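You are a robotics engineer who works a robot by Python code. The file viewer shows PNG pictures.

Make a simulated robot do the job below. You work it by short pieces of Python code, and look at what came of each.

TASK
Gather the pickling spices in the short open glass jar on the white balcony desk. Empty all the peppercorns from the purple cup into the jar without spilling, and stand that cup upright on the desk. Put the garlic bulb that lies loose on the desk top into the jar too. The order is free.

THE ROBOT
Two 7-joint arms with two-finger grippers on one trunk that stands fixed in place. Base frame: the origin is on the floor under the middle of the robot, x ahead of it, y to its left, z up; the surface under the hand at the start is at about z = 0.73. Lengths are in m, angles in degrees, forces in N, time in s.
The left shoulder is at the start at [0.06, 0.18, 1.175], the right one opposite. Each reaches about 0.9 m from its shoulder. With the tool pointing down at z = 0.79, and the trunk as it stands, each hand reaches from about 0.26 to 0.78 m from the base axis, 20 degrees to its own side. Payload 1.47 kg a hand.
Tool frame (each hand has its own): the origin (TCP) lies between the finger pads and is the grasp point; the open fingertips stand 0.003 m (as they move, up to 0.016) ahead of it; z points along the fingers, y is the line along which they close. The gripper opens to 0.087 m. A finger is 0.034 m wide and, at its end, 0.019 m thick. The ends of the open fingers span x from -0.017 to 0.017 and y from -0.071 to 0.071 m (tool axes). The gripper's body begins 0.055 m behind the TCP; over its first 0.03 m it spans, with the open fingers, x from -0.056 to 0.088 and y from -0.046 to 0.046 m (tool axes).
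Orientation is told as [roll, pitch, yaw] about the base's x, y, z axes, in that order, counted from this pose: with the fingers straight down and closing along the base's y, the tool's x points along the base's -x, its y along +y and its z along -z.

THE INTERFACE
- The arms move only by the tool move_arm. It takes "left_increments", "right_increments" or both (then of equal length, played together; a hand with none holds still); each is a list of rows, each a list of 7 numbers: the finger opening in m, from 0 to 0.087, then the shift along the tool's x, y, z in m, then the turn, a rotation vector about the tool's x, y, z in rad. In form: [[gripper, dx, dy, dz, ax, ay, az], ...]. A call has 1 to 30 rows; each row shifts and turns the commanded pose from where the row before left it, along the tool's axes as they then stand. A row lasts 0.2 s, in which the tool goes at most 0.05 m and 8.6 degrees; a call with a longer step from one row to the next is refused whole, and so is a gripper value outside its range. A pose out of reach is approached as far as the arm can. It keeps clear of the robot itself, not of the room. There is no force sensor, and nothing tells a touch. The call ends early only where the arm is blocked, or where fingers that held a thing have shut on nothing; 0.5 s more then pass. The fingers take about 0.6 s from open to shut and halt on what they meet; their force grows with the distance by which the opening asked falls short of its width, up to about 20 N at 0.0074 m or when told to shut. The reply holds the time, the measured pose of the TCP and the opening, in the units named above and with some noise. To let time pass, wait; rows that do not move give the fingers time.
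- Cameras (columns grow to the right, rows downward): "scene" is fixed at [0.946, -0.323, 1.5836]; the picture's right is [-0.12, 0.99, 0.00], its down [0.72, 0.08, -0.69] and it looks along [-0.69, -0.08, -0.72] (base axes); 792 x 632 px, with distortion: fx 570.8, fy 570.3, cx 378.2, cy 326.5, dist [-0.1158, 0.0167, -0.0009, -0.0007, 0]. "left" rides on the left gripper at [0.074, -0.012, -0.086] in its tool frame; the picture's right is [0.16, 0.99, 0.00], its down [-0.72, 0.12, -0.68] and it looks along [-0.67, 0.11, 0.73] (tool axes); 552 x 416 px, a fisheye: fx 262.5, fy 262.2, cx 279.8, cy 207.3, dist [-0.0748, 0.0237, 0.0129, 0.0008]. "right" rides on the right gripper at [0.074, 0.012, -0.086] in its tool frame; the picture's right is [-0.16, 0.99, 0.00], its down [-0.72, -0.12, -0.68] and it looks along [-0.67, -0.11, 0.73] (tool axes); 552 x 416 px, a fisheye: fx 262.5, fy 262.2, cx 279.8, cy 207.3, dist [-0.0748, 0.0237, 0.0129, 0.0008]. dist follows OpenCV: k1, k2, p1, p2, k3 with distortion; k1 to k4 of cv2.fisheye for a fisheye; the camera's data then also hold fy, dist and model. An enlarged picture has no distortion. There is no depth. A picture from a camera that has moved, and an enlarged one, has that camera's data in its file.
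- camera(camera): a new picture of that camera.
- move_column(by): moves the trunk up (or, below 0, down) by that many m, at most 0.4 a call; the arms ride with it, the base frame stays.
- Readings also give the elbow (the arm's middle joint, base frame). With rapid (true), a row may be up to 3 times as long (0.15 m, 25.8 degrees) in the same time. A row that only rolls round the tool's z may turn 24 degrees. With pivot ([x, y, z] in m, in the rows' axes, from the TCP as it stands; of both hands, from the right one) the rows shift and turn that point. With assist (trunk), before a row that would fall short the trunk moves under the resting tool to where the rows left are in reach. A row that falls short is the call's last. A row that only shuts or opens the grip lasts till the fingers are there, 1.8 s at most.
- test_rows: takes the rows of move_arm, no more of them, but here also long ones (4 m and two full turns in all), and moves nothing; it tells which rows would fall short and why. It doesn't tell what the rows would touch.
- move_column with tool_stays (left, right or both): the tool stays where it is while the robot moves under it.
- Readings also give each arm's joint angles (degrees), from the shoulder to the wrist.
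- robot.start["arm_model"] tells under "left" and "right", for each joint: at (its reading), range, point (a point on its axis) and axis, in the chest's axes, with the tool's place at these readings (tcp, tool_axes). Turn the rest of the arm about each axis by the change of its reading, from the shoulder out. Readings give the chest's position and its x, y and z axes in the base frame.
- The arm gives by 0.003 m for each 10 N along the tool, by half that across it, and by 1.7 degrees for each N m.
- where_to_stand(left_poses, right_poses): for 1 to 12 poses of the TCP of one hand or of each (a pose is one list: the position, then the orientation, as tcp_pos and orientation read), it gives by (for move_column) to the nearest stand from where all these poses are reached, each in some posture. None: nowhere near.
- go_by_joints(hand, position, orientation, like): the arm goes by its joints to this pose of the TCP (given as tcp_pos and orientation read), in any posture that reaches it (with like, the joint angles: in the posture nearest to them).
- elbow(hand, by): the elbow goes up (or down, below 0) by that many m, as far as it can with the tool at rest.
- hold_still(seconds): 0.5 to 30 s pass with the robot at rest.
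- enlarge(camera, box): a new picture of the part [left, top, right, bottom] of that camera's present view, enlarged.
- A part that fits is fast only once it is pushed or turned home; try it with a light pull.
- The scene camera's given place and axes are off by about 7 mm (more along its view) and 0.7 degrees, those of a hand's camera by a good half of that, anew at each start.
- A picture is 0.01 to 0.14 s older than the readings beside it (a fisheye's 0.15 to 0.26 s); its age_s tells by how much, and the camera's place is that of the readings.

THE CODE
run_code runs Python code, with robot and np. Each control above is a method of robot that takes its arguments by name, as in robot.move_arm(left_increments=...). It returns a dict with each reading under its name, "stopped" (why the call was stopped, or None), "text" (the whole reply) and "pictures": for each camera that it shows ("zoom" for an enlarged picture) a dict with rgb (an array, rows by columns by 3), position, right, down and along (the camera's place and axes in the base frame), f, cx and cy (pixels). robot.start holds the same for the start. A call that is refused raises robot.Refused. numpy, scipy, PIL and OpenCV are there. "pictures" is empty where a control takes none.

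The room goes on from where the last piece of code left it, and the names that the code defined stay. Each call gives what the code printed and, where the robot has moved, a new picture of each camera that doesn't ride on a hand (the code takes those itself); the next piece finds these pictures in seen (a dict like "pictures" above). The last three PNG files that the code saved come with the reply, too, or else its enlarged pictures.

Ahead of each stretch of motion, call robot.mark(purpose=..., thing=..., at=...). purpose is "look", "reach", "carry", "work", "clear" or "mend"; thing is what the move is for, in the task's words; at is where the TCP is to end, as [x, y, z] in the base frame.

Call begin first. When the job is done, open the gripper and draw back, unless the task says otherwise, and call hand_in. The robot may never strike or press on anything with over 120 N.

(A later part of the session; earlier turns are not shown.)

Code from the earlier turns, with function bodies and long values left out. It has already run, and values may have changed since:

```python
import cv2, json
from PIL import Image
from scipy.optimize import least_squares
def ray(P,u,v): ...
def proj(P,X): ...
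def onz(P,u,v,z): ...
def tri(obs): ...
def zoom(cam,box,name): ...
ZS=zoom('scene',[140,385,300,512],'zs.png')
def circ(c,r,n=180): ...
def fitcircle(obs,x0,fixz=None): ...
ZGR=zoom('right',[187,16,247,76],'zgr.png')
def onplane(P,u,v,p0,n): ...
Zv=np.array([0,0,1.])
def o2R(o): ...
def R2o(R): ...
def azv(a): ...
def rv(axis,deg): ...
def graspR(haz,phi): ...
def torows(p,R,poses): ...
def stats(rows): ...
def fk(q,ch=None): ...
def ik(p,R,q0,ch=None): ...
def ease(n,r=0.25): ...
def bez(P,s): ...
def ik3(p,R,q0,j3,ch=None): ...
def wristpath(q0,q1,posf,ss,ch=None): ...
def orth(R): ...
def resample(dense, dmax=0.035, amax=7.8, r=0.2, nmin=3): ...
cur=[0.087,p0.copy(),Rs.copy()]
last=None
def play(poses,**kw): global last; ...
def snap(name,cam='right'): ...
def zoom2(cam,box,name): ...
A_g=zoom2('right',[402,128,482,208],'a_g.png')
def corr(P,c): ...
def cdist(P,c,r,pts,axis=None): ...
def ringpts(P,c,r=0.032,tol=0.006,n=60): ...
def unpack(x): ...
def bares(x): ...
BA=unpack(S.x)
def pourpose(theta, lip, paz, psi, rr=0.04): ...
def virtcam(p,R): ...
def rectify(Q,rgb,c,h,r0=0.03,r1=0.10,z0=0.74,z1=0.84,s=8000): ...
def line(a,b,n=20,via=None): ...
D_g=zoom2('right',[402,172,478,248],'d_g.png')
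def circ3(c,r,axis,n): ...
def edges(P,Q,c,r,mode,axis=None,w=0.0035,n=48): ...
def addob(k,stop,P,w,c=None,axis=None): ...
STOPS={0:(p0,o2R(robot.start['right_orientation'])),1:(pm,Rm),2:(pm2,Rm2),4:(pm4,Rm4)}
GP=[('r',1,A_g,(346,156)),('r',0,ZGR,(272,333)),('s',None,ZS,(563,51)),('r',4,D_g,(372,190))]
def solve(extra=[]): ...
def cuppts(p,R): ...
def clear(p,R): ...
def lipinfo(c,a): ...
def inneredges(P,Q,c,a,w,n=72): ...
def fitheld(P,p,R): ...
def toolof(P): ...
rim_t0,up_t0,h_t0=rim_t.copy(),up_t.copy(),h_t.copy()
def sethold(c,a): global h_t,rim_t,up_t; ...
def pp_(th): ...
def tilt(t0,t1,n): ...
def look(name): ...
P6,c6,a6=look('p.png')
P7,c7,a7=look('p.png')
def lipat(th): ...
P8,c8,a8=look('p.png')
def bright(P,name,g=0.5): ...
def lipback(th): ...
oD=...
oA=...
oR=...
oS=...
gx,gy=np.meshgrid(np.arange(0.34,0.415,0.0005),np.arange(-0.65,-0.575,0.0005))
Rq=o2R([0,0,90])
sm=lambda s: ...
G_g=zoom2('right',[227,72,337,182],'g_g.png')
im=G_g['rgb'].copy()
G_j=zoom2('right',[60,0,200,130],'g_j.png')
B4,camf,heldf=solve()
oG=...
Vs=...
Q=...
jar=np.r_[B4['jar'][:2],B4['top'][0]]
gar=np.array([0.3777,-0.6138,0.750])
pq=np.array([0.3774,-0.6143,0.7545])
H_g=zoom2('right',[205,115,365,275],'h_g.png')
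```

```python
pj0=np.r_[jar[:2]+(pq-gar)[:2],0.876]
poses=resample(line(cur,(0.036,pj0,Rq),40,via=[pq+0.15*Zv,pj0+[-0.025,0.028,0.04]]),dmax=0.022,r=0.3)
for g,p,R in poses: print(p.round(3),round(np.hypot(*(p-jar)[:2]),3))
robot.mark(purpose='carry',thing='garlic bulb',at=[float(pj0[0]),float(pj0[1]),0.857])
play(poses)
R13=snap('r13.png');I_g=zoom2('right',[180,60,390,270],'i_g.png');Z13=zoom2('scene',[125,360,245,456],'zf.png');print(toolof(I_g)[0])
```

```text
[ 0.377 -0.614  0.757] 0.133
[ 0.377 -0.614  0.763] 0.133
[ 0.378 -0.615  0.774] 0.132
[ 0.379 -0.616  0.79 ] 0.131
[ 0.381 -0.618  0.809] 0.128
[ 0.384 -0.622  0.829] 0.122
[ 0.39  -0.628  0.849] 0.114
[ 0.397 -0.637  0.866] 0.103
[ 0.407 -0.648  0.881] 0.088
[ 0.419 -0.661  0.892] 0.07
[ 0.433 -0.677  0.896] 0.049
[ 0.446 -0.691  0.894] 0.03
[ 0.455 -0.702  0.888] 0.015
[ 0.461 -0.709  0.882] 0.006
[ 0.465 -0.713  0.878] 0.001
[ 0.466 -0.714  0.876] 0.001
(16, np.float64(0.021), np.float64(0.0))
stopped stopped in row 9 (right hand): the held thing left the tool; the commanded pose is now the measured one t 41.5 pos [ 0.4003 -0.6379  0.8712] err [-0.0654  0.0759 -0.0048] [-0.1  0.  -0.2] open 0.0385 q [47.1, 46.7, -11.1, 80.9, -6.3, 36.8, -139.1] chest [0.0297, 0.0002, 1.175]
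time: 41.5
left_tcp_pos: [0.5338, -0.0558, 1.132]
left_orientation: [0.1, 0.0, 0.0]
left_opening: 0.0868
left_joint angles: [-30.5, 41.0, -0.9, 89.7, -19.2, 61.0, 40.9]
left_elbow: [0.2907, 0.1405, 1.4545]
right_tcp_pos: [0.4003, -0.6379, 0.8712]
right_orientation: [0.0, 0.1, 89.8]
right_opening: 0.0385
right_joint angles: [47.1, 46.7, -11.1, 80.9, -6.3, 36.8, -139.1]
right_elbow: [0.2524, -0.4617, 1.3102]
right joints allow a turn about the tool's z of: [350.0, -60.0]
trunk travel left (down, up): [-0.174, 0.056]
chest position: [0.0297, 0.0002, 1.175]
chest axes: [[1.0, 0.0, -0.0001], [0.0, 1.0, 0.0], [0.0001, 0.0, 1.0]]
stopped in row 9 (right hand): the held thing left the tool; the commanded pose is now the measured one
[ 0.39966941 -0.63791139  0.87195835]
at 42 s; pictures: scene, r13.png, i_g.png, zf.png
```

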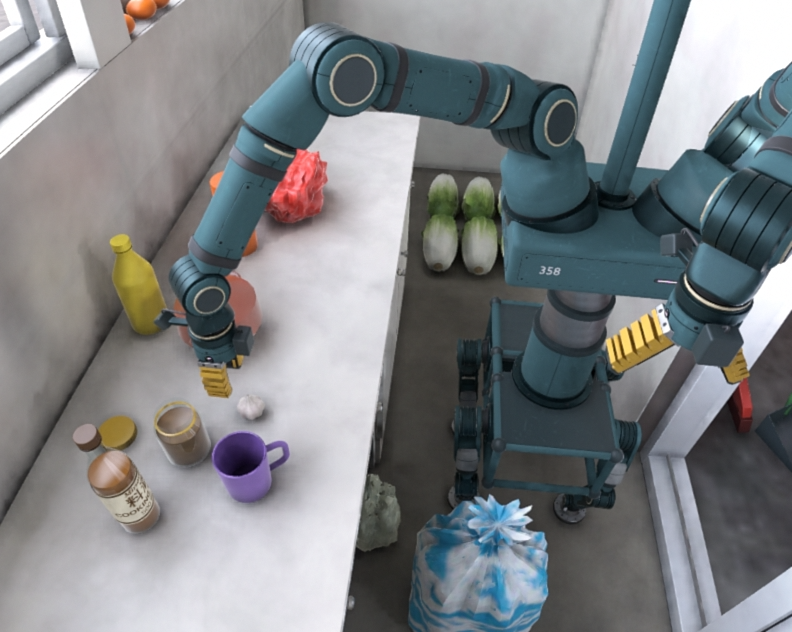

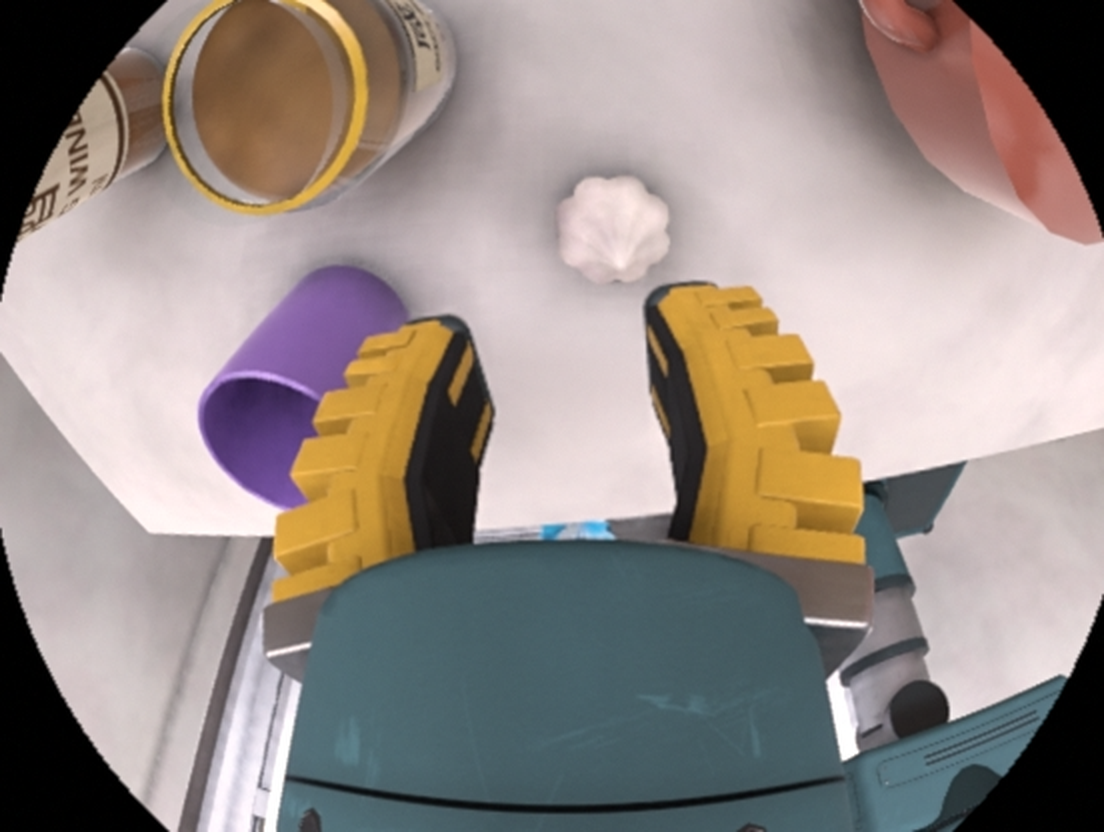

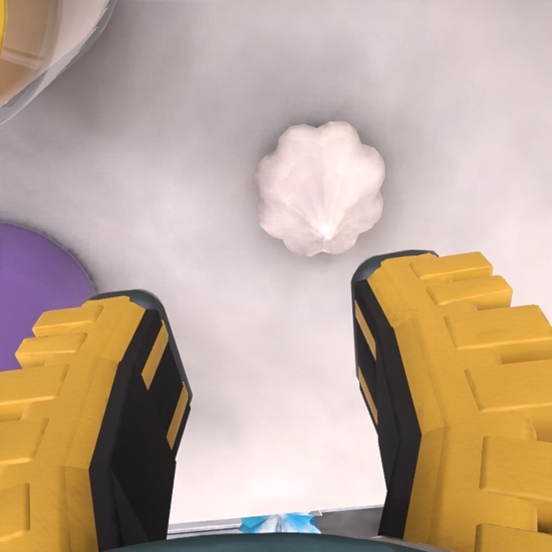

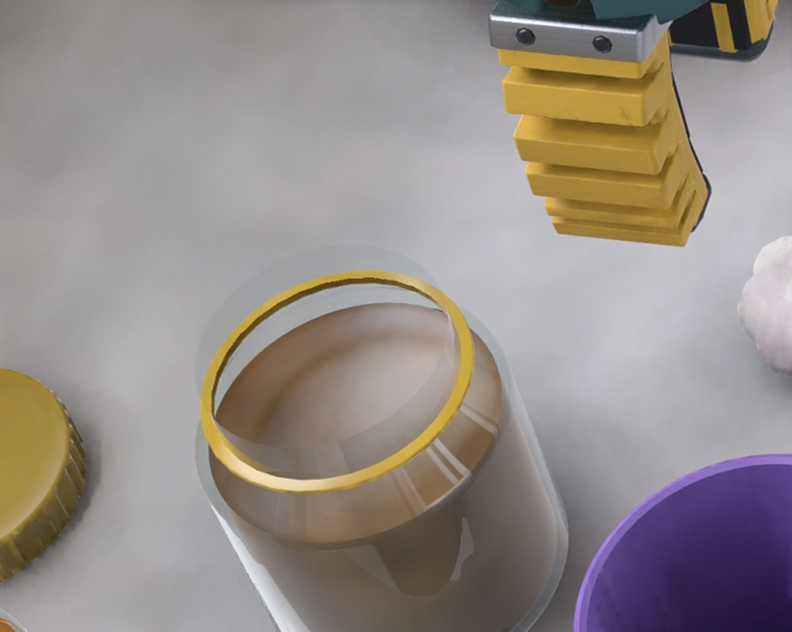

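```python
pa_,Ra_=toolof(I_g)
cur[:]=[0.036,(np.array(last['right_tcp_pos'])+pa_)/2,o2R(last['right_orientation'])]
J_g=zoom2('right',[268,77,344,153],'j_g.png');Z14=zoom2('scene',[218,380,288,436],'zf.png')
J_j=zoom2('right',[75,0,235,120],'j_j.png')
Qh=corr(H_g,BA['cr']);ph,Rh=toolof(H_g)
for n,uv,sy in [('L stripe distal',(89,243),-1),('L stripe prox',(73,298),-1),('L lobe',(85,222),-1),('R stripe distal',(420,175),1),('R stripe prox',(440,240),1),('R lobe',(427,222),1),('L cap',(70,163),-1),('R cap',(440,106),1)]:
    print(n,(Rh.T@(onplane(Qh,*uv,ph+sy*0.023*Rh[:,1],Rh[:,1])-ph)).round(4))
print('tip',onz(Qh,258,468,0.7875))
```

```text
L stripe distal [ 0.0089 -0.023   0.0042]
L stripe prox [ 0.0093 -0.023  -0.0077]
L lobe [ 0.0115 -0.023   0.0056]
R stripe distal [0.007  0.023  0.0128]
R stripe prox [ 0.0095  0.023  -0.0054]
R lobe [0.0034 0.023  0.0067]
L cap [ 0.0193 -0.023   0.008 ]
R cap [ 0.0285  0.023  -0.0073]
tip [ 0.37834193 -0.61586952  0.7875    ]
at 42 s; pictures: j_g.png, zf.png, j_j.png
```

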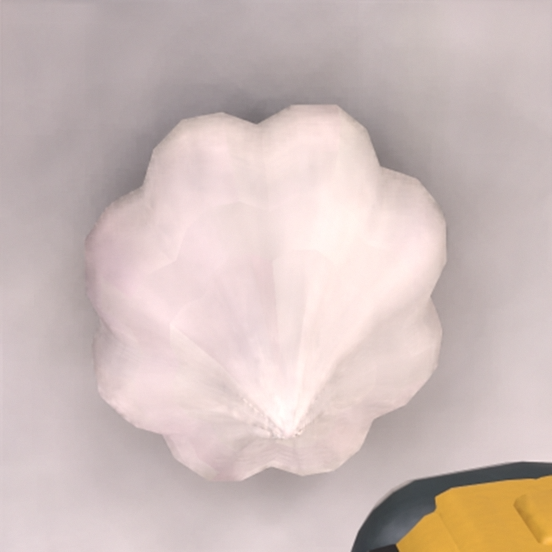

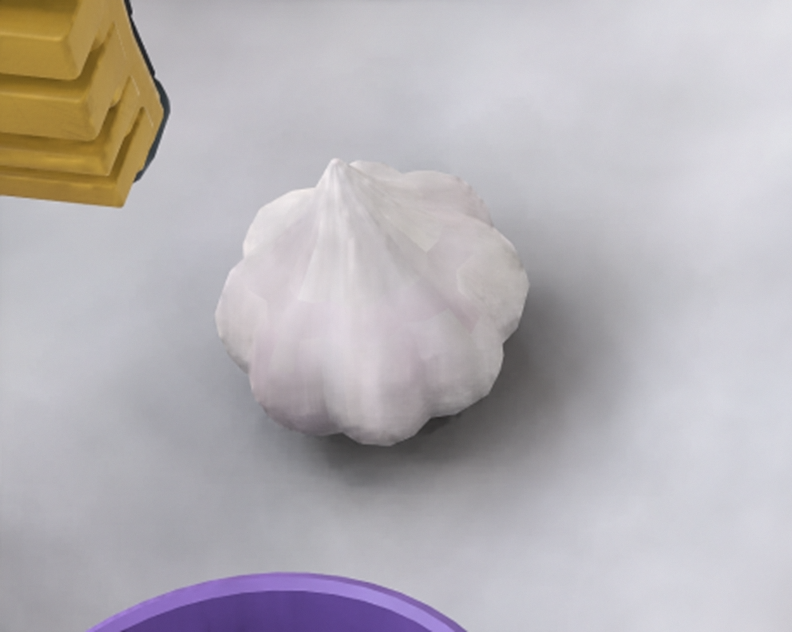

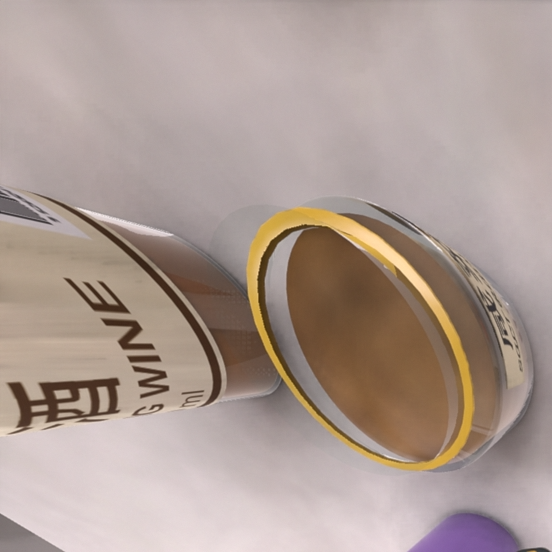

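```python
Qg=corr(J_g,BA['cr']);Qz=corr(Z14,BA['cs'])
print('tip',tri([(Qg,287,433),(Qz,337,160)]),'old',BA['gt'])
lobes=[(87,255),(185,120),(335,105),(440,215),(435,365),(335,470),(215,477),(100,390)]
L=np.array([onz(Qg,u,v,0.750) for u,v in lobes]);print(L.mean(0),np.degrees(np.arctan2(*(L-L.mean(0))[:,[1,0]].T)).round(0),np.linalg.norm(L-L.mean(0),axis=1).round(4))
print('scene ctr',onz(Qz,372,302,0.750),'old',onz(corr(ZS,BA['cs']),576,111.5,0.750))
rp=edges(J_j,corr(J_j,BA['cr']),BA['jar'],0.0322,'ring',w=0.005,n=96)
print('ring shift',least_squares(lambda x:cdist(corr(J_j,BA['cr']),BA['jar']+x,0.0322,rp),np.zeros(3),x_scale=0.001,loss='soft_l1').x.round(4))
```

```text
tip (array([ 0.37962002, -0.62233348,  0.78865109]), [0.0020429190143723096, 0.0020429190143722463]) old [ 0.37757144 -0.61376802  0.78750818]
[ 0.3808628  -0.62291838  0.75      ] [ -26.  -73. -114. -160.  152.  107.   68.   18.] [0.0255 0.0269 0.0267 0.0252 0.0256 0.027  0.026  0.0257]
scene ctr [ 0.37714048 -0.62223195  0.75      ] old [ 0.37821955 -0.61385084  0.75      ]
ring shift [ 0.0067 -0.0038  0.002 ]
at 42 s; pictures: none, as the robot has not moved
```

```python
import time
time.sleep(1.0)
J_j2=zoom2('right',[75,0,235,120],'j_j.png');J_g2=zoom2('right',[268,77,344,153],'j_g.png');Z15=zoom2('scene',[218,380,288,436],'zf.png')
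print(toolof(J_j)[0],toolof(J_j2)[0])
print(np.abs(J_g2['rgb'].astype(int)-J_g['rgb']).mean(),np.abs(Z15['rgb'].astype(int)-Z14['rgb']).mean())
Q=corr(J_j2,BA['cr']);d=np.zeros(3)
for it in range(3):
    rp=edges(J_j2,Q,BA['jar']+d,0.0322,'ring',w=0.007,n=96)
    d=least_squares(lambda x:cdist(Q,BA['jar']+x,0.0322,rp),d,x_scale=0.001,loss='soft_l1').x;print(len(rp),d.round(4))
im=J_j2['rgb'].copy()
for u in proj(Q,circ(BA['jar'],0.0322,36)): cv2.circle(im,tuple(int(a) for a in u),2,(0,255,0),-1)
Image.fromarray(im).save('j_j.png')
```

```text
[ 0.39966941 -0.63791139  0.87195835] [ 0.39966941 -0.63791139  0.87195835]
8.433417349296366 0.8341531080850701
30 [ 0.006  -0.004   0.0032]
72 [ 0.0046 -0.0043  0.0054]
73 [ 0.0046 -0.0043  0.0053]
at 42 s; pictures: j_g.png, zf.png, j_j.png
```

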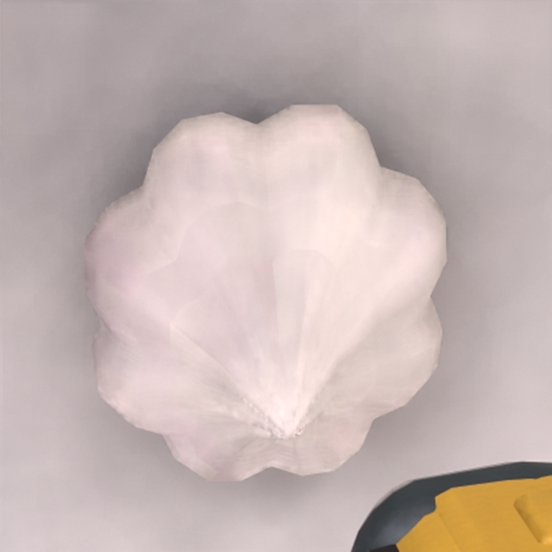

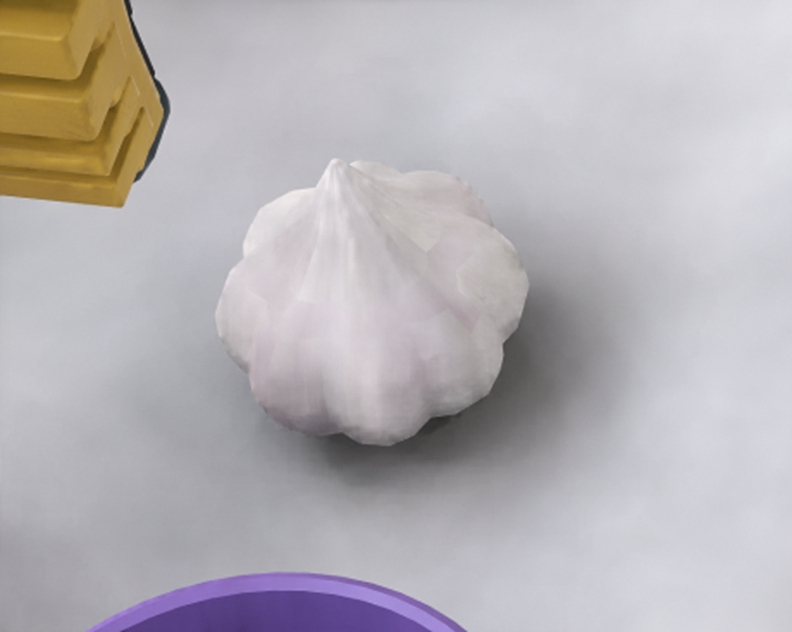

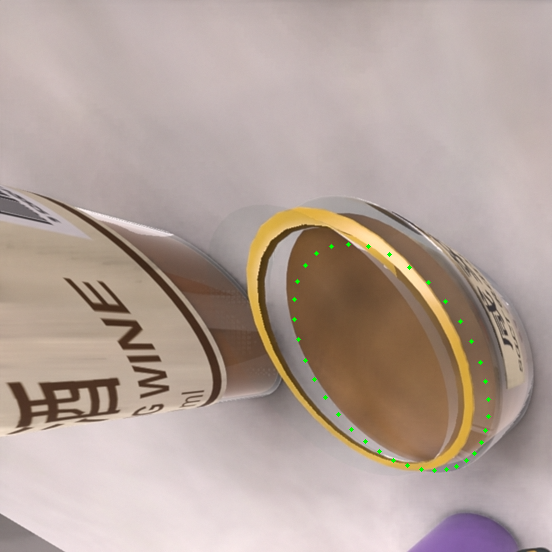

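```python
Qg2=dict(Qg);Qg2['position']=Qg['position']-d
L=np.array([onz(Qg2,u,v,0.750) for u,v in lobes]);print(L.mean(0),np.linalg.norm(L-L.mean(0),axis=1).round(4),tri([(Qg2,287,433),(Qz,337,160)]))
Q=corr(Z13,BA['cs']);rp=edges(Z13,Q,BA['jar'],0.0322,'ring',w=0.005,n=96)
print('jar shift in scene',least_squares(lambda x:cdist(Q,BA['jar']+np.r_[x,0],0.0322,rp),np.zeros(2),x_scale=0.001).x.round(4))
gar=np.array([0.3764,-0.6215,0.750])
pq=np.r_[gar[:2]+[0,-0.0005],0.7485];pq1=pq+0.03*Zv
robot.mark(purpose='mend',thing='garlic bulb',at=[float(v) for v in pq])
dn=line(cur,(0.064,pq1,Rq),30,via=[pq1+0.06*Zv]);dn=[(0.064,p,R) for g,p,R in dn]
play(resample(dn,dmax=0.016,r=0.33))
K_g=zoom2('right',[215,90,355,230],'k_g.png');print(toolof(K_g)[0])
Q=corr(K_g,BA['cr']);im=K_g['rgb'].copy()
for u in proj(Q,np.vstack([circ(gar,0.0245,24),np.r_[gar[:2],0.7875]])): cv2.circle(im,tuple(int(a) for a in u),2,(0,255,0),-1)
Image.fromarray(im).save('k_g.png');Z16=zoom2('scene',[200,360,300,440],'zf.png')
```

```text
[ 0.37644865 -0.62085576  0.75      ] [0.0249 0.0262 0.026  0.0246 0.025  0.0263 0.0254 0.025 ] (array([ 0.37680026, -0.62177297,  0.787601  ]), [5.565136978757887e-05, 5.565136978764078e-05])
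jar shift in scene [-0.  0.]
(10, np.float64(0.0148), np.float64(0.04))
stopped None t 43.9 pos [ 0.3753 -0.6216  0.7777] err [-0.0011  0.0004 -0.0008] [ 0.  -0.  -0.1] open 0.0661 q [50.7, 55.7, -9.9, 81.1, -7.1, 27.2, -139.2] chest [0.0296, 0.0001, 1.175]
[ 0.37576128 -0.62231355  0.77786949]
at 44 s; pictures: scene, k_g.png, zf.png
```

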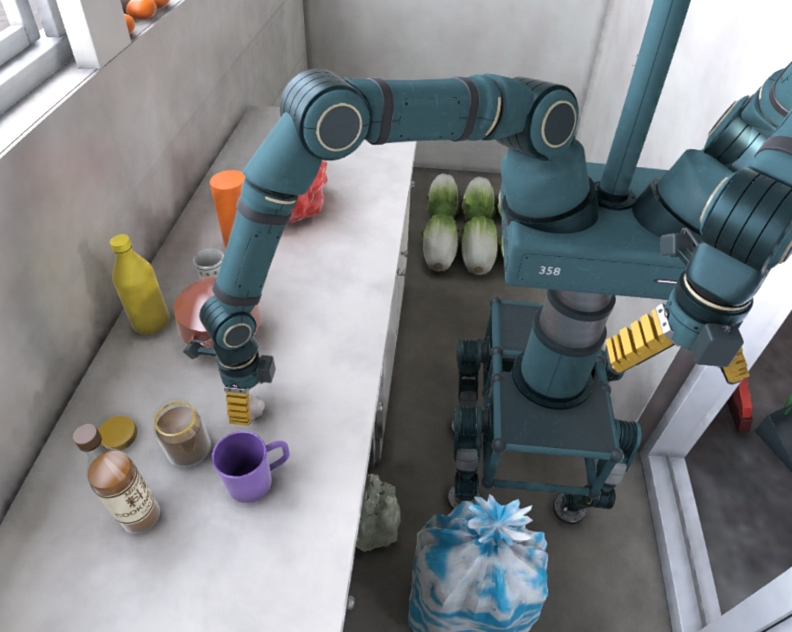

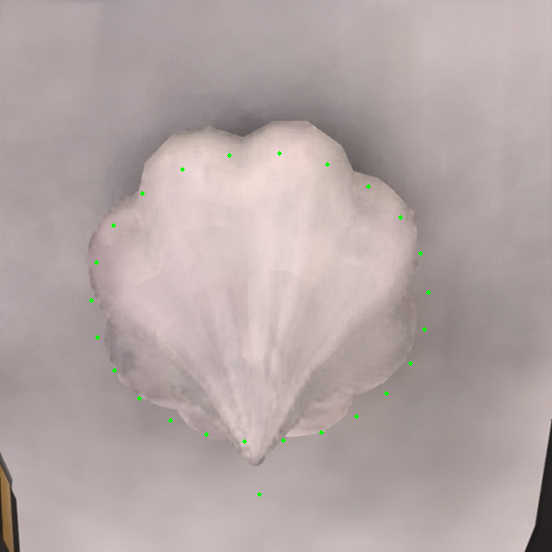

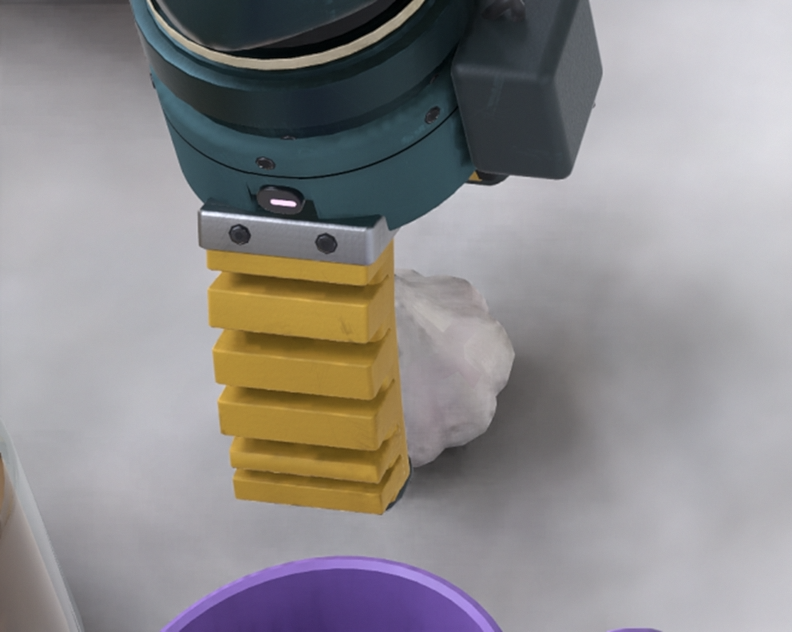

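```python
pq=np.array([0.3770,-0.6228,0.7487])
robot.mark(purpose='mend',thing='garlic bulb',at=[float(v) for v in pq])
play(resample(line(cur,(0.064,pq,Rq)),dmax=0.011,r=0.3))
play([(0.03,pq,Rq)])
L_g=zoom2('right',[205,115,365,275],'l_g.png');Z17=zoom2('scene',[200,365,300,445],'zf.png');print(toolof(L_g)[0],onz(corr(L_g,BA['cr']),258,468,0.7875))
```

```text
(4, np.float64(0.0105), np.float64(0.0))
stopped None t 45.1 pos [ 0.3766 -0.6222  0.7487] err [-0.0004  0.0006  0.    ] [ 0.   0.  -0.1] open 0.0661 q [51.7, 59.8, -9.4, 77.7, -7.3, 26.3, -139.1] chest [0.0296, 0.0002, 1.175]
(1, np.float64(0.0), np.float64(0.0))
stopped None t 45.9 pos [ 0.3766 -0.6221  0.7485] err [-0.0004  0.0007 -0.0002] [ 0.   0.  -0.1] open 0.0453 q [51.7, 59.8, -9.4, 77.7, -7.3, 26.3, -139.1] chest [0.0296, 0.0002, 1.175]
[ 0.37618624 -0.62192099  0.74893876] [ 0.37515756 -0.63322997  0.7875    ]
at 46 s; pictures: scene, l_g.png, zf.png
```

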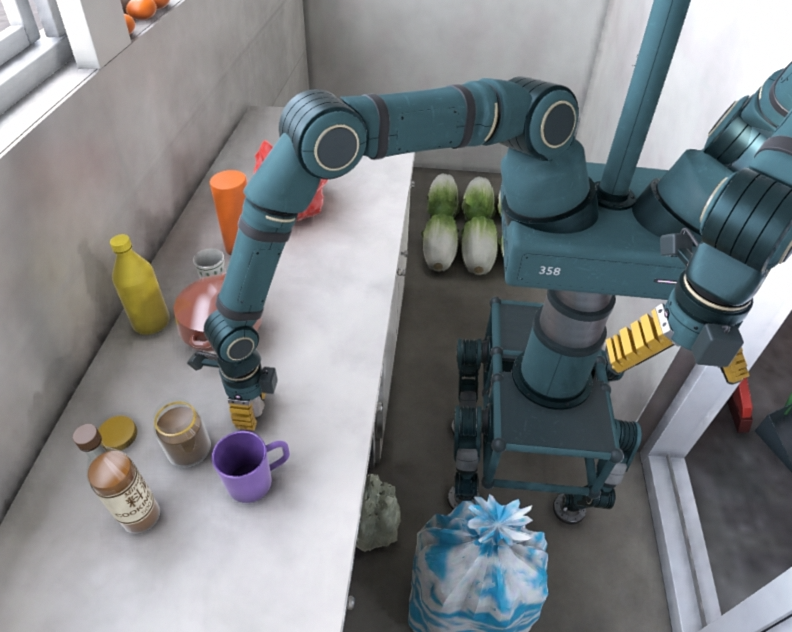

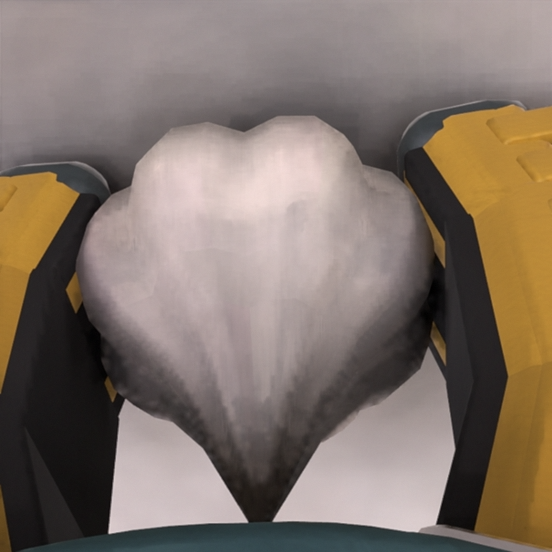

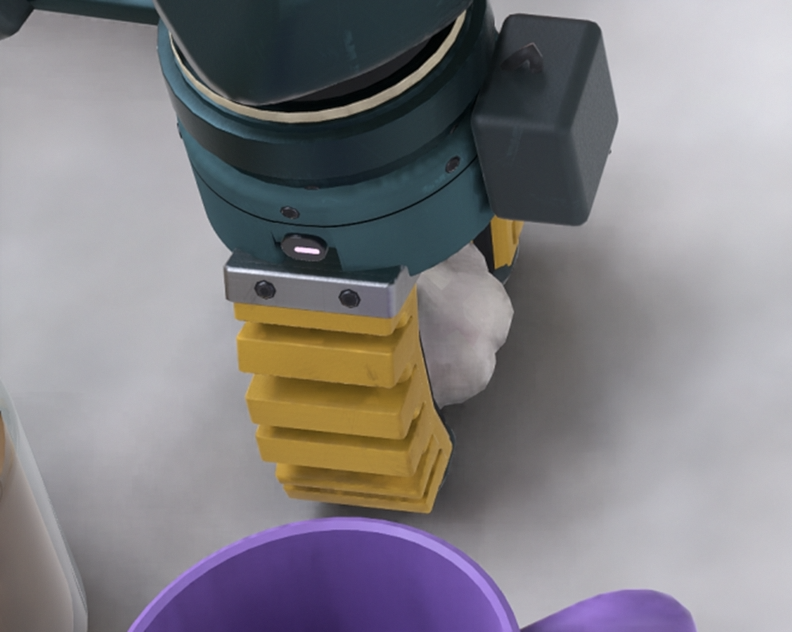

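```python
pj0=np.r_[jar[:2],0.872]
robot.mark(purpose='carry',thing='garlic bulb',at=[float(pj0[0]),float(pj0[1]),0.857])
play(resample(line(cur,(0.03,pq+0.04*Zv,Rq)),dmax=0.012,r=0.3))
M_g=zoom2('right',[205,115,365,275],'m_g.png');Z18=zoom2('scene',[195,355,295,435],'zf.png')
```

```text
(5, np.float64(0.0109), np.float64(0.0))
stopped None t 47.3 pos [ 0.3761 -0.6228  0.7901] err [-0.0009  0.      0.0014] [ 0.   0.  -0.2] open 0.0453 q [50.7, 54.2, -9.5, 82.1, -8.0, 27.8, -138.6] chest [0.0297, 0.0001, 1.175]
at 47 s; pictures: scene, m_g.png, zf.png
```

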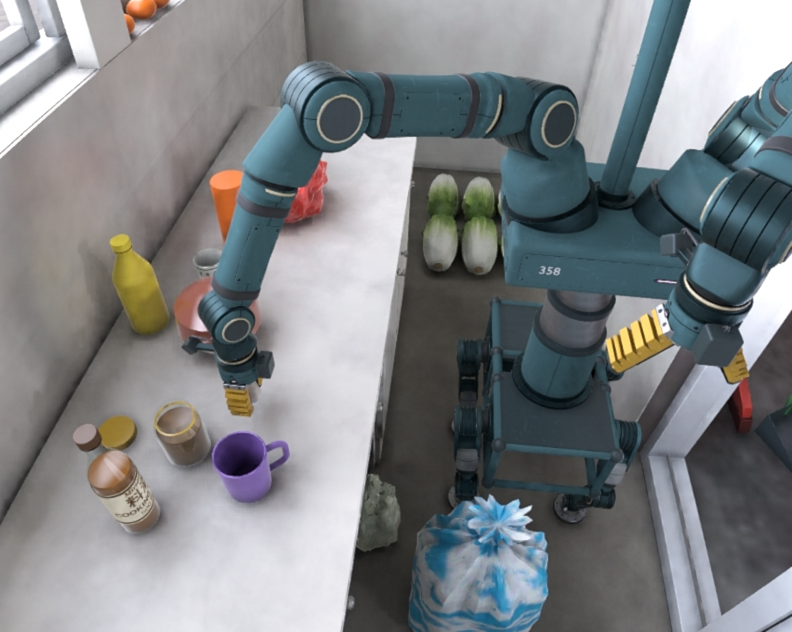

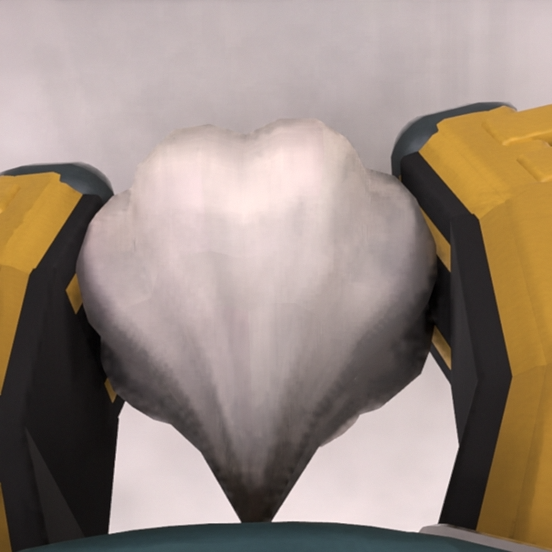

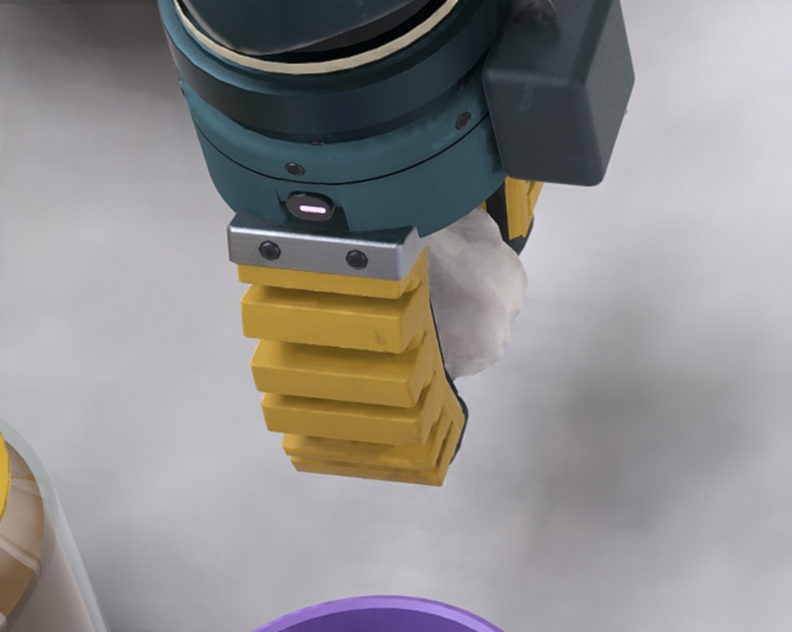

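```python
pj0=np.r_[jar[:2],0.868]
poses=resample(line(cur,(0.03,pj0,Rq),40,via=[pq+0.15*Zv,pj0+[-0.025,0.028,0.035]]),dmax=0.018,r=0.3)
print([(round(float(p[2]),3),round(float(np.hypot(*(p-jar)[:2])),3)) for g,p,R in poses])
play(poses)
N_g=zoom2('right',[180,60,390,270],'n_g.png');Z19=zoom2('scene',[120,360,240,456],'zf.png');print(toolof(N_g)[0])
for P,k,n in [(N_g,'cr','n_g.png'),(Z19,'cs','zf.png')]:
    Q=corr(P,BA[k]);im=P['rgb'].copy()
    for u in proj(Q,circ(BA['jar'],0.0322,36)): cv2.circle(im,tuple(int(a) for a in u),1,(0,255,0),-1)
    for u in proj(Q,circ(jar,0.031,36)): cv2.circle(im,tuple(int(a) for a in u),1,(255,0,0),-1)
    for u in proj(Q,circ(np.r_[jar[:2],0.8705],0.0245,36)): cv2.circle(im,tuple(int(a) for a in u),1,(0,0,255),-1)
    Image.fromarray(im).save(n)
```

```text
[(0.791, 0.127), (0.796, 0.127), (0.805, 0.126), (0.818, 0.124), (0.834, 0.121), (0.85, 0.114), (0.864, 0.104), (0.876, 0.091), (0.884, 0.075), (0.887, 0.058), (0.887, 0.041), (0.883, 0.025), (0.878, 0.013), (0.873, 0.006), (0.869, 0.001), (0.868, 0.0)]
(16, np.float64(0.0175), np.float64(0.0))
stopped None t 50.8 pos [ 0.4677 -0.7135  0.8658] err [ 0.0017 -0.0002 -0.0022] [-0.1  0.  -0.1] open 0.0453 q [50.2, 63.7, -8.5, 42.1, -5.2, 58.4, -140.7] chest [0.0295, 0.0002, 1.1747]
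[ 0.46578892 -0.71281415  0.86778628]
at 51 s; pictures: scene, n_g.png, zf.png
```

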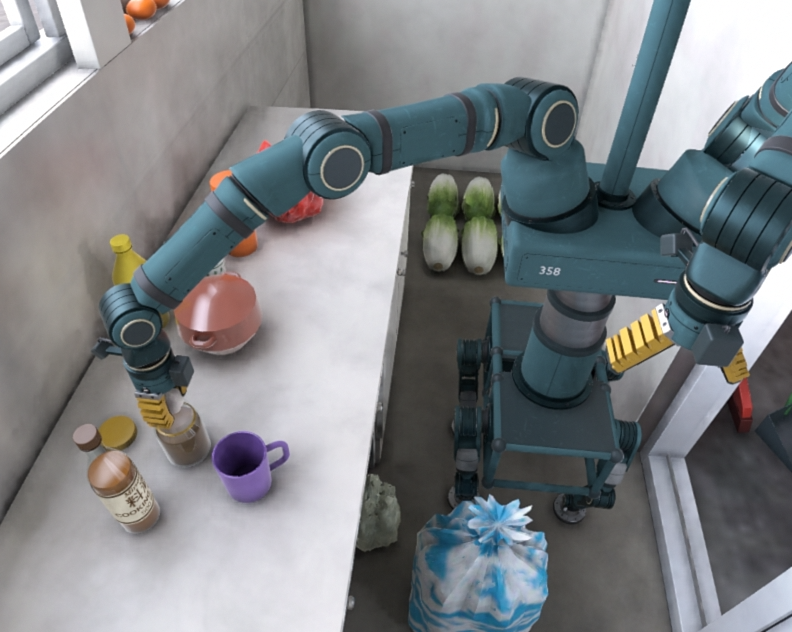

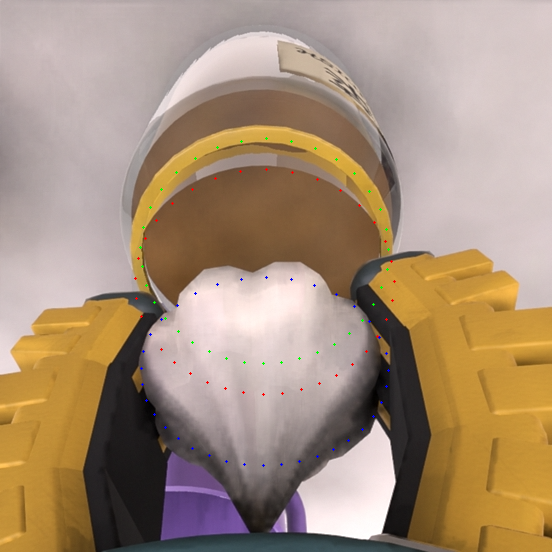

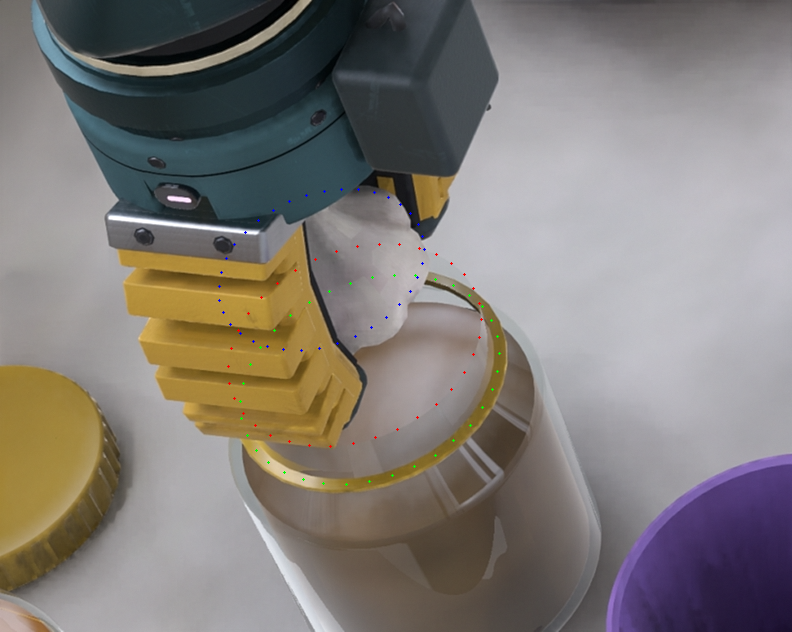

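```python
pj=np.r_[jar[:2]+[-0.0003,-0.0003],0.8582]
robot.mark(purpose='carry',thing='garlic bulb',at=[float(v) for v in pj])
play(resample(line(cur,(0.03,pj,Rq)),dmax=0.005,r=0.3))
pout=np.array([0.41,-0.62,0.98])
robot.mark(purpose='clear',thing='garlic bulb',at=[float(v) for v in pout])
play([(0.062,pj,Rq)])
O_g=zoom2('right',[180,60,390,270],'n_g.png');Z20=zoom2('scene',[110,360,260,480],'zf.png')
```

```text
(3, np.float64(0.0046), np.float64(0.0))
stopped None t 51.7 pos [ 0.4666 -0.7124  0.8567] err [ 0.0009  0.0012 -0.0015] [ 0.   0.  -0.1] open 0.0453 q [50.4, 65.2, -8.4, 40.8, -5.2, 58.2, -140.7] chest [0.0296, 0.0001, 1.1747]
(1, np.float64(0.0), np.float64(0.0))
stopped None t 52.5 pos [ 0.4666 -0.7125  0.8568] err [ 0.0009  0.0011 -0.0014] [ 0.   0.  -0.1] open 0.0638 q [50.4, 65.2, -8.4, 40.8, -5.2, 58.2, -140.7] chest [0.0296, 0.0002, 1.1747]
at 53 s; pictures: scene, n_g.png, zf.png
```

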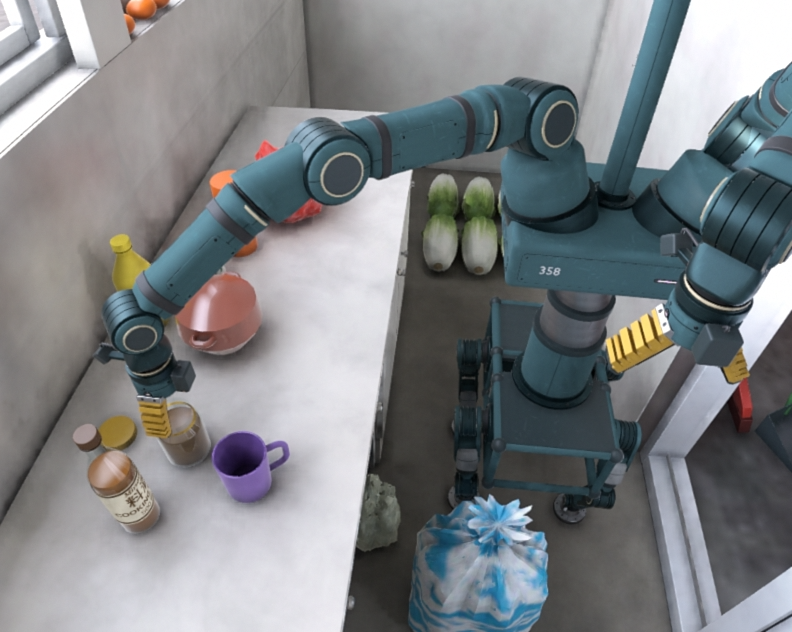

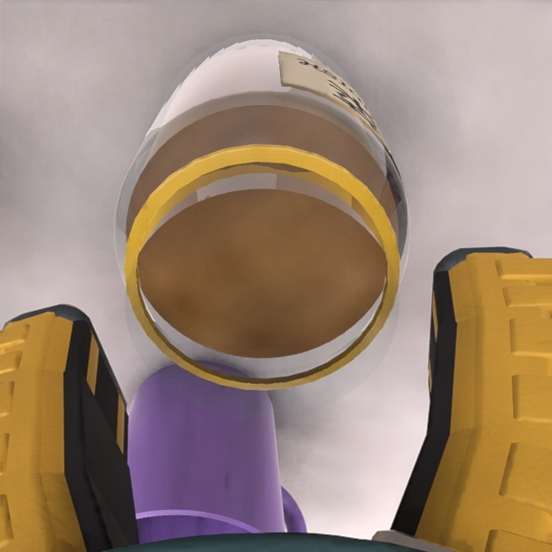

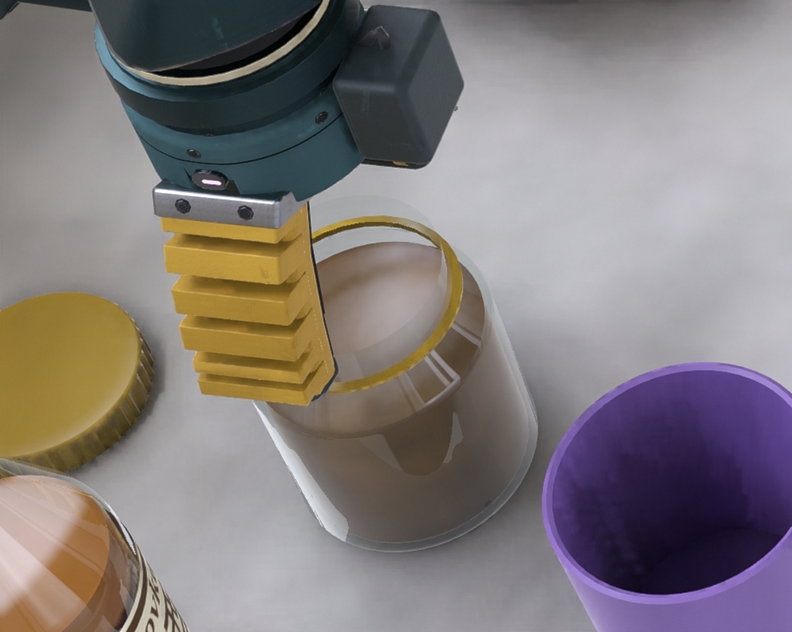

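```python
pout=np.array([0.43,-0.59,1.01])
poses=resample(line(cur,(0.087,pout,Rq),30,via=[pj+[-0.005,0.01,0.08]]),dmax=0.028,r=0.3)
t=robot.test_rows(right_increments=torows(cur[1],cur[2],poses))['text'];print(t)
if 'every row' in t:
    robot.mark(purpose='clear',thing='glass jar',at=[float(v) for v in pout])
    play(poses)
    R21=snap('r21.png');Z21=zoom2('scene',[50,330,350,570],'zf.png')
    u=proj(corr(R21,BA['cr']),BA['cup']-0.04*Zv)[0];P=zoom2('right',[int(u[0]-50),int(max(0,u[1]-50)),int(u[0]+50),int(u[1]+50)],'p.png');bright(P,'p.png',0.6)
```

```text
every row is in reach
(11, np.float64(0.0266), np.float64(0.0))
stopped None t 56.8 pos [ 0.4296 -0.5892  1.0102] err [-0.0004  0.0008  0.0002] [-0.3  0.1 -0. ] open 0.087 q [37.3, 30.4, -11.4, 88.9, -11.2, 46.9, -129.7] chest [0.0297, 0.0003, 1.1747]
at 57 s; pictures: scene, r21.png, zf.png, p.png
```

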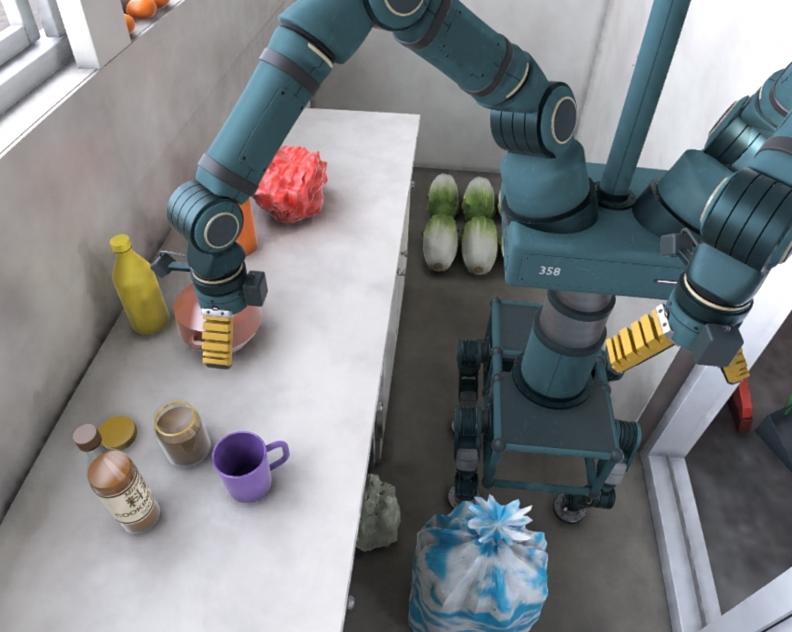

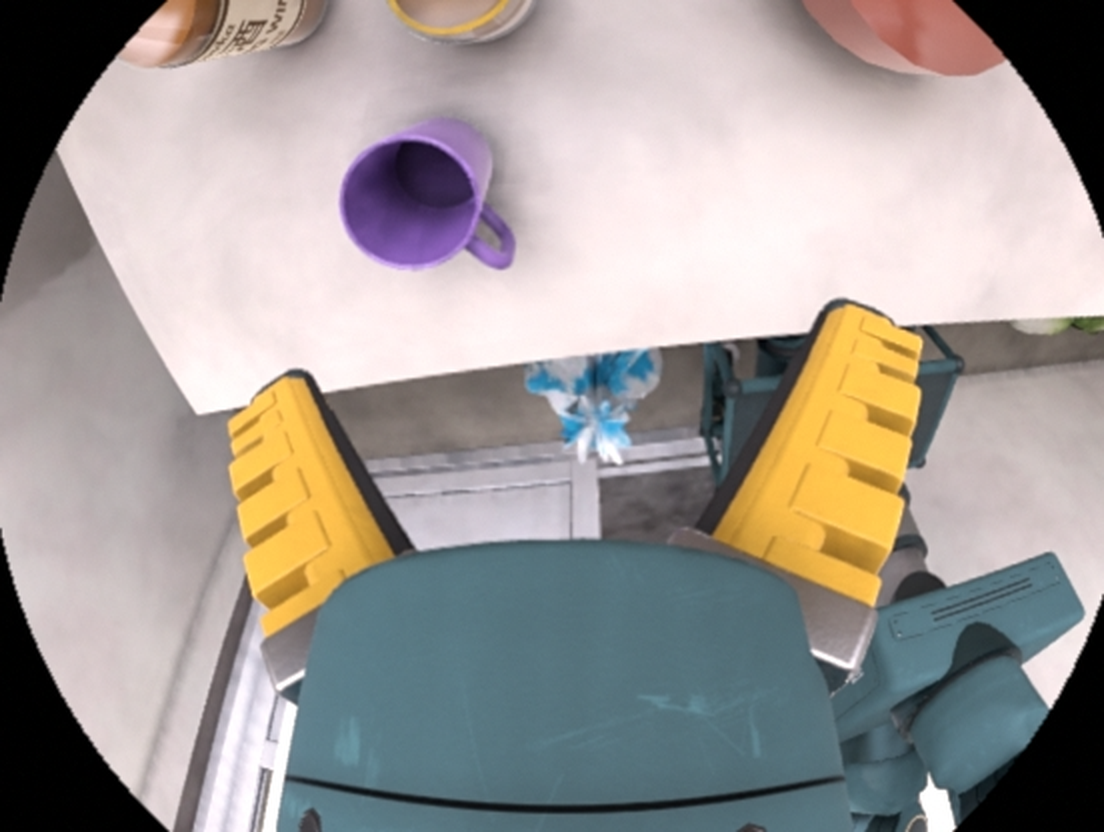

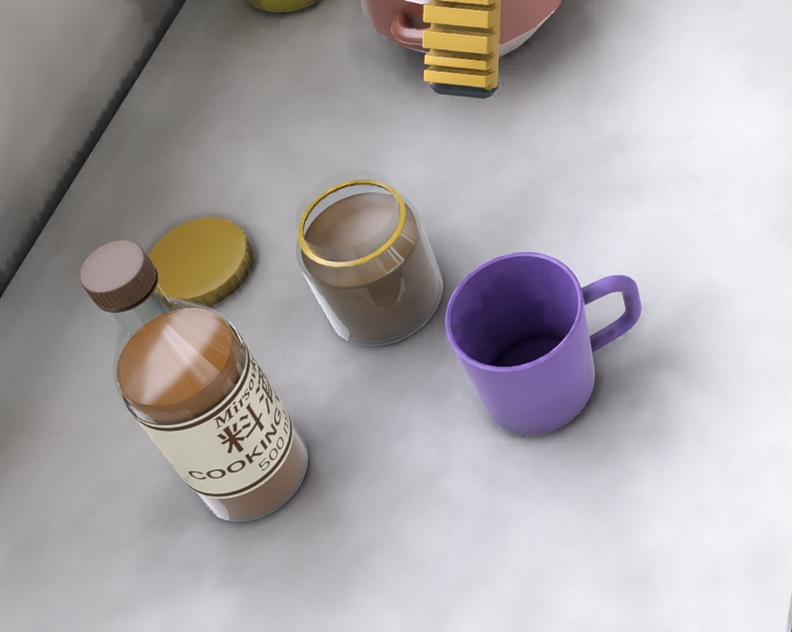

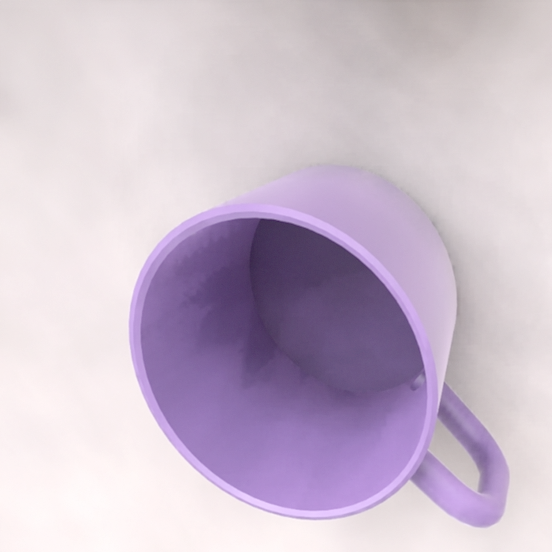

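```python
P=zoom2('right',[205,72,250,117],'p.png');bright(P,'p.png',0.7)
P=zoom2('scene',[210,428,272,482],'q.png');bright(P,'q.png',0.5)
P=zoom2('scene',[140,392,230,472],'zf.png')
```

```text
at 57 s; pictures: p.png, q.png, zf.png
```

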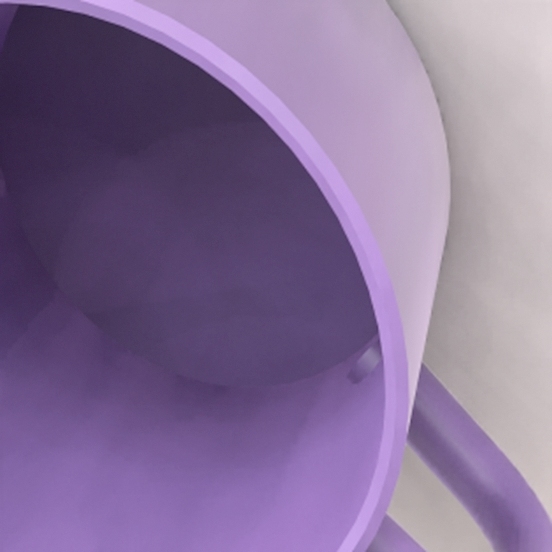

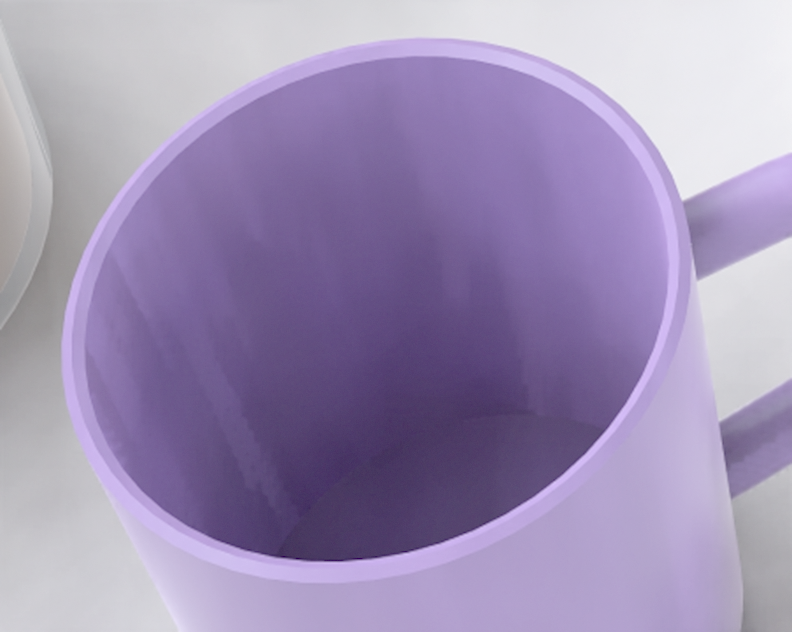

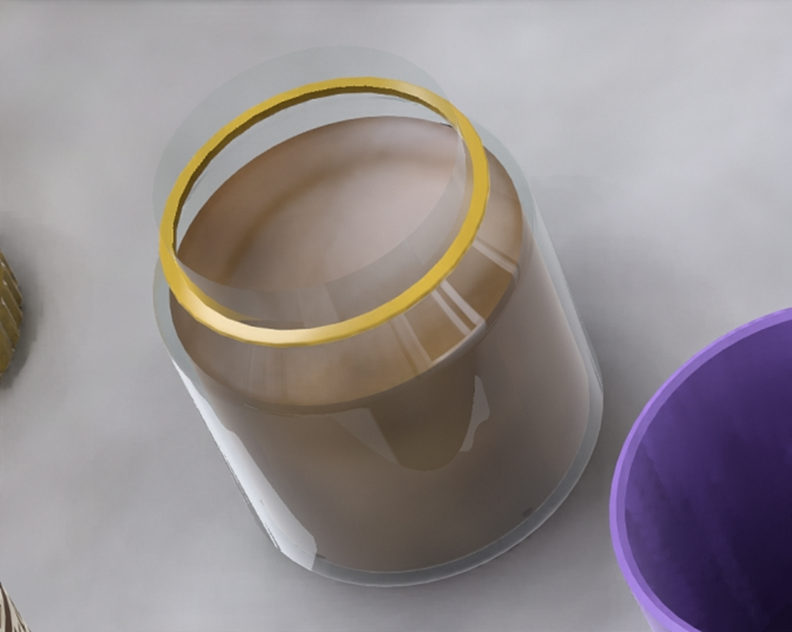

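Request:
hand_in()

```text
Handed in.
```

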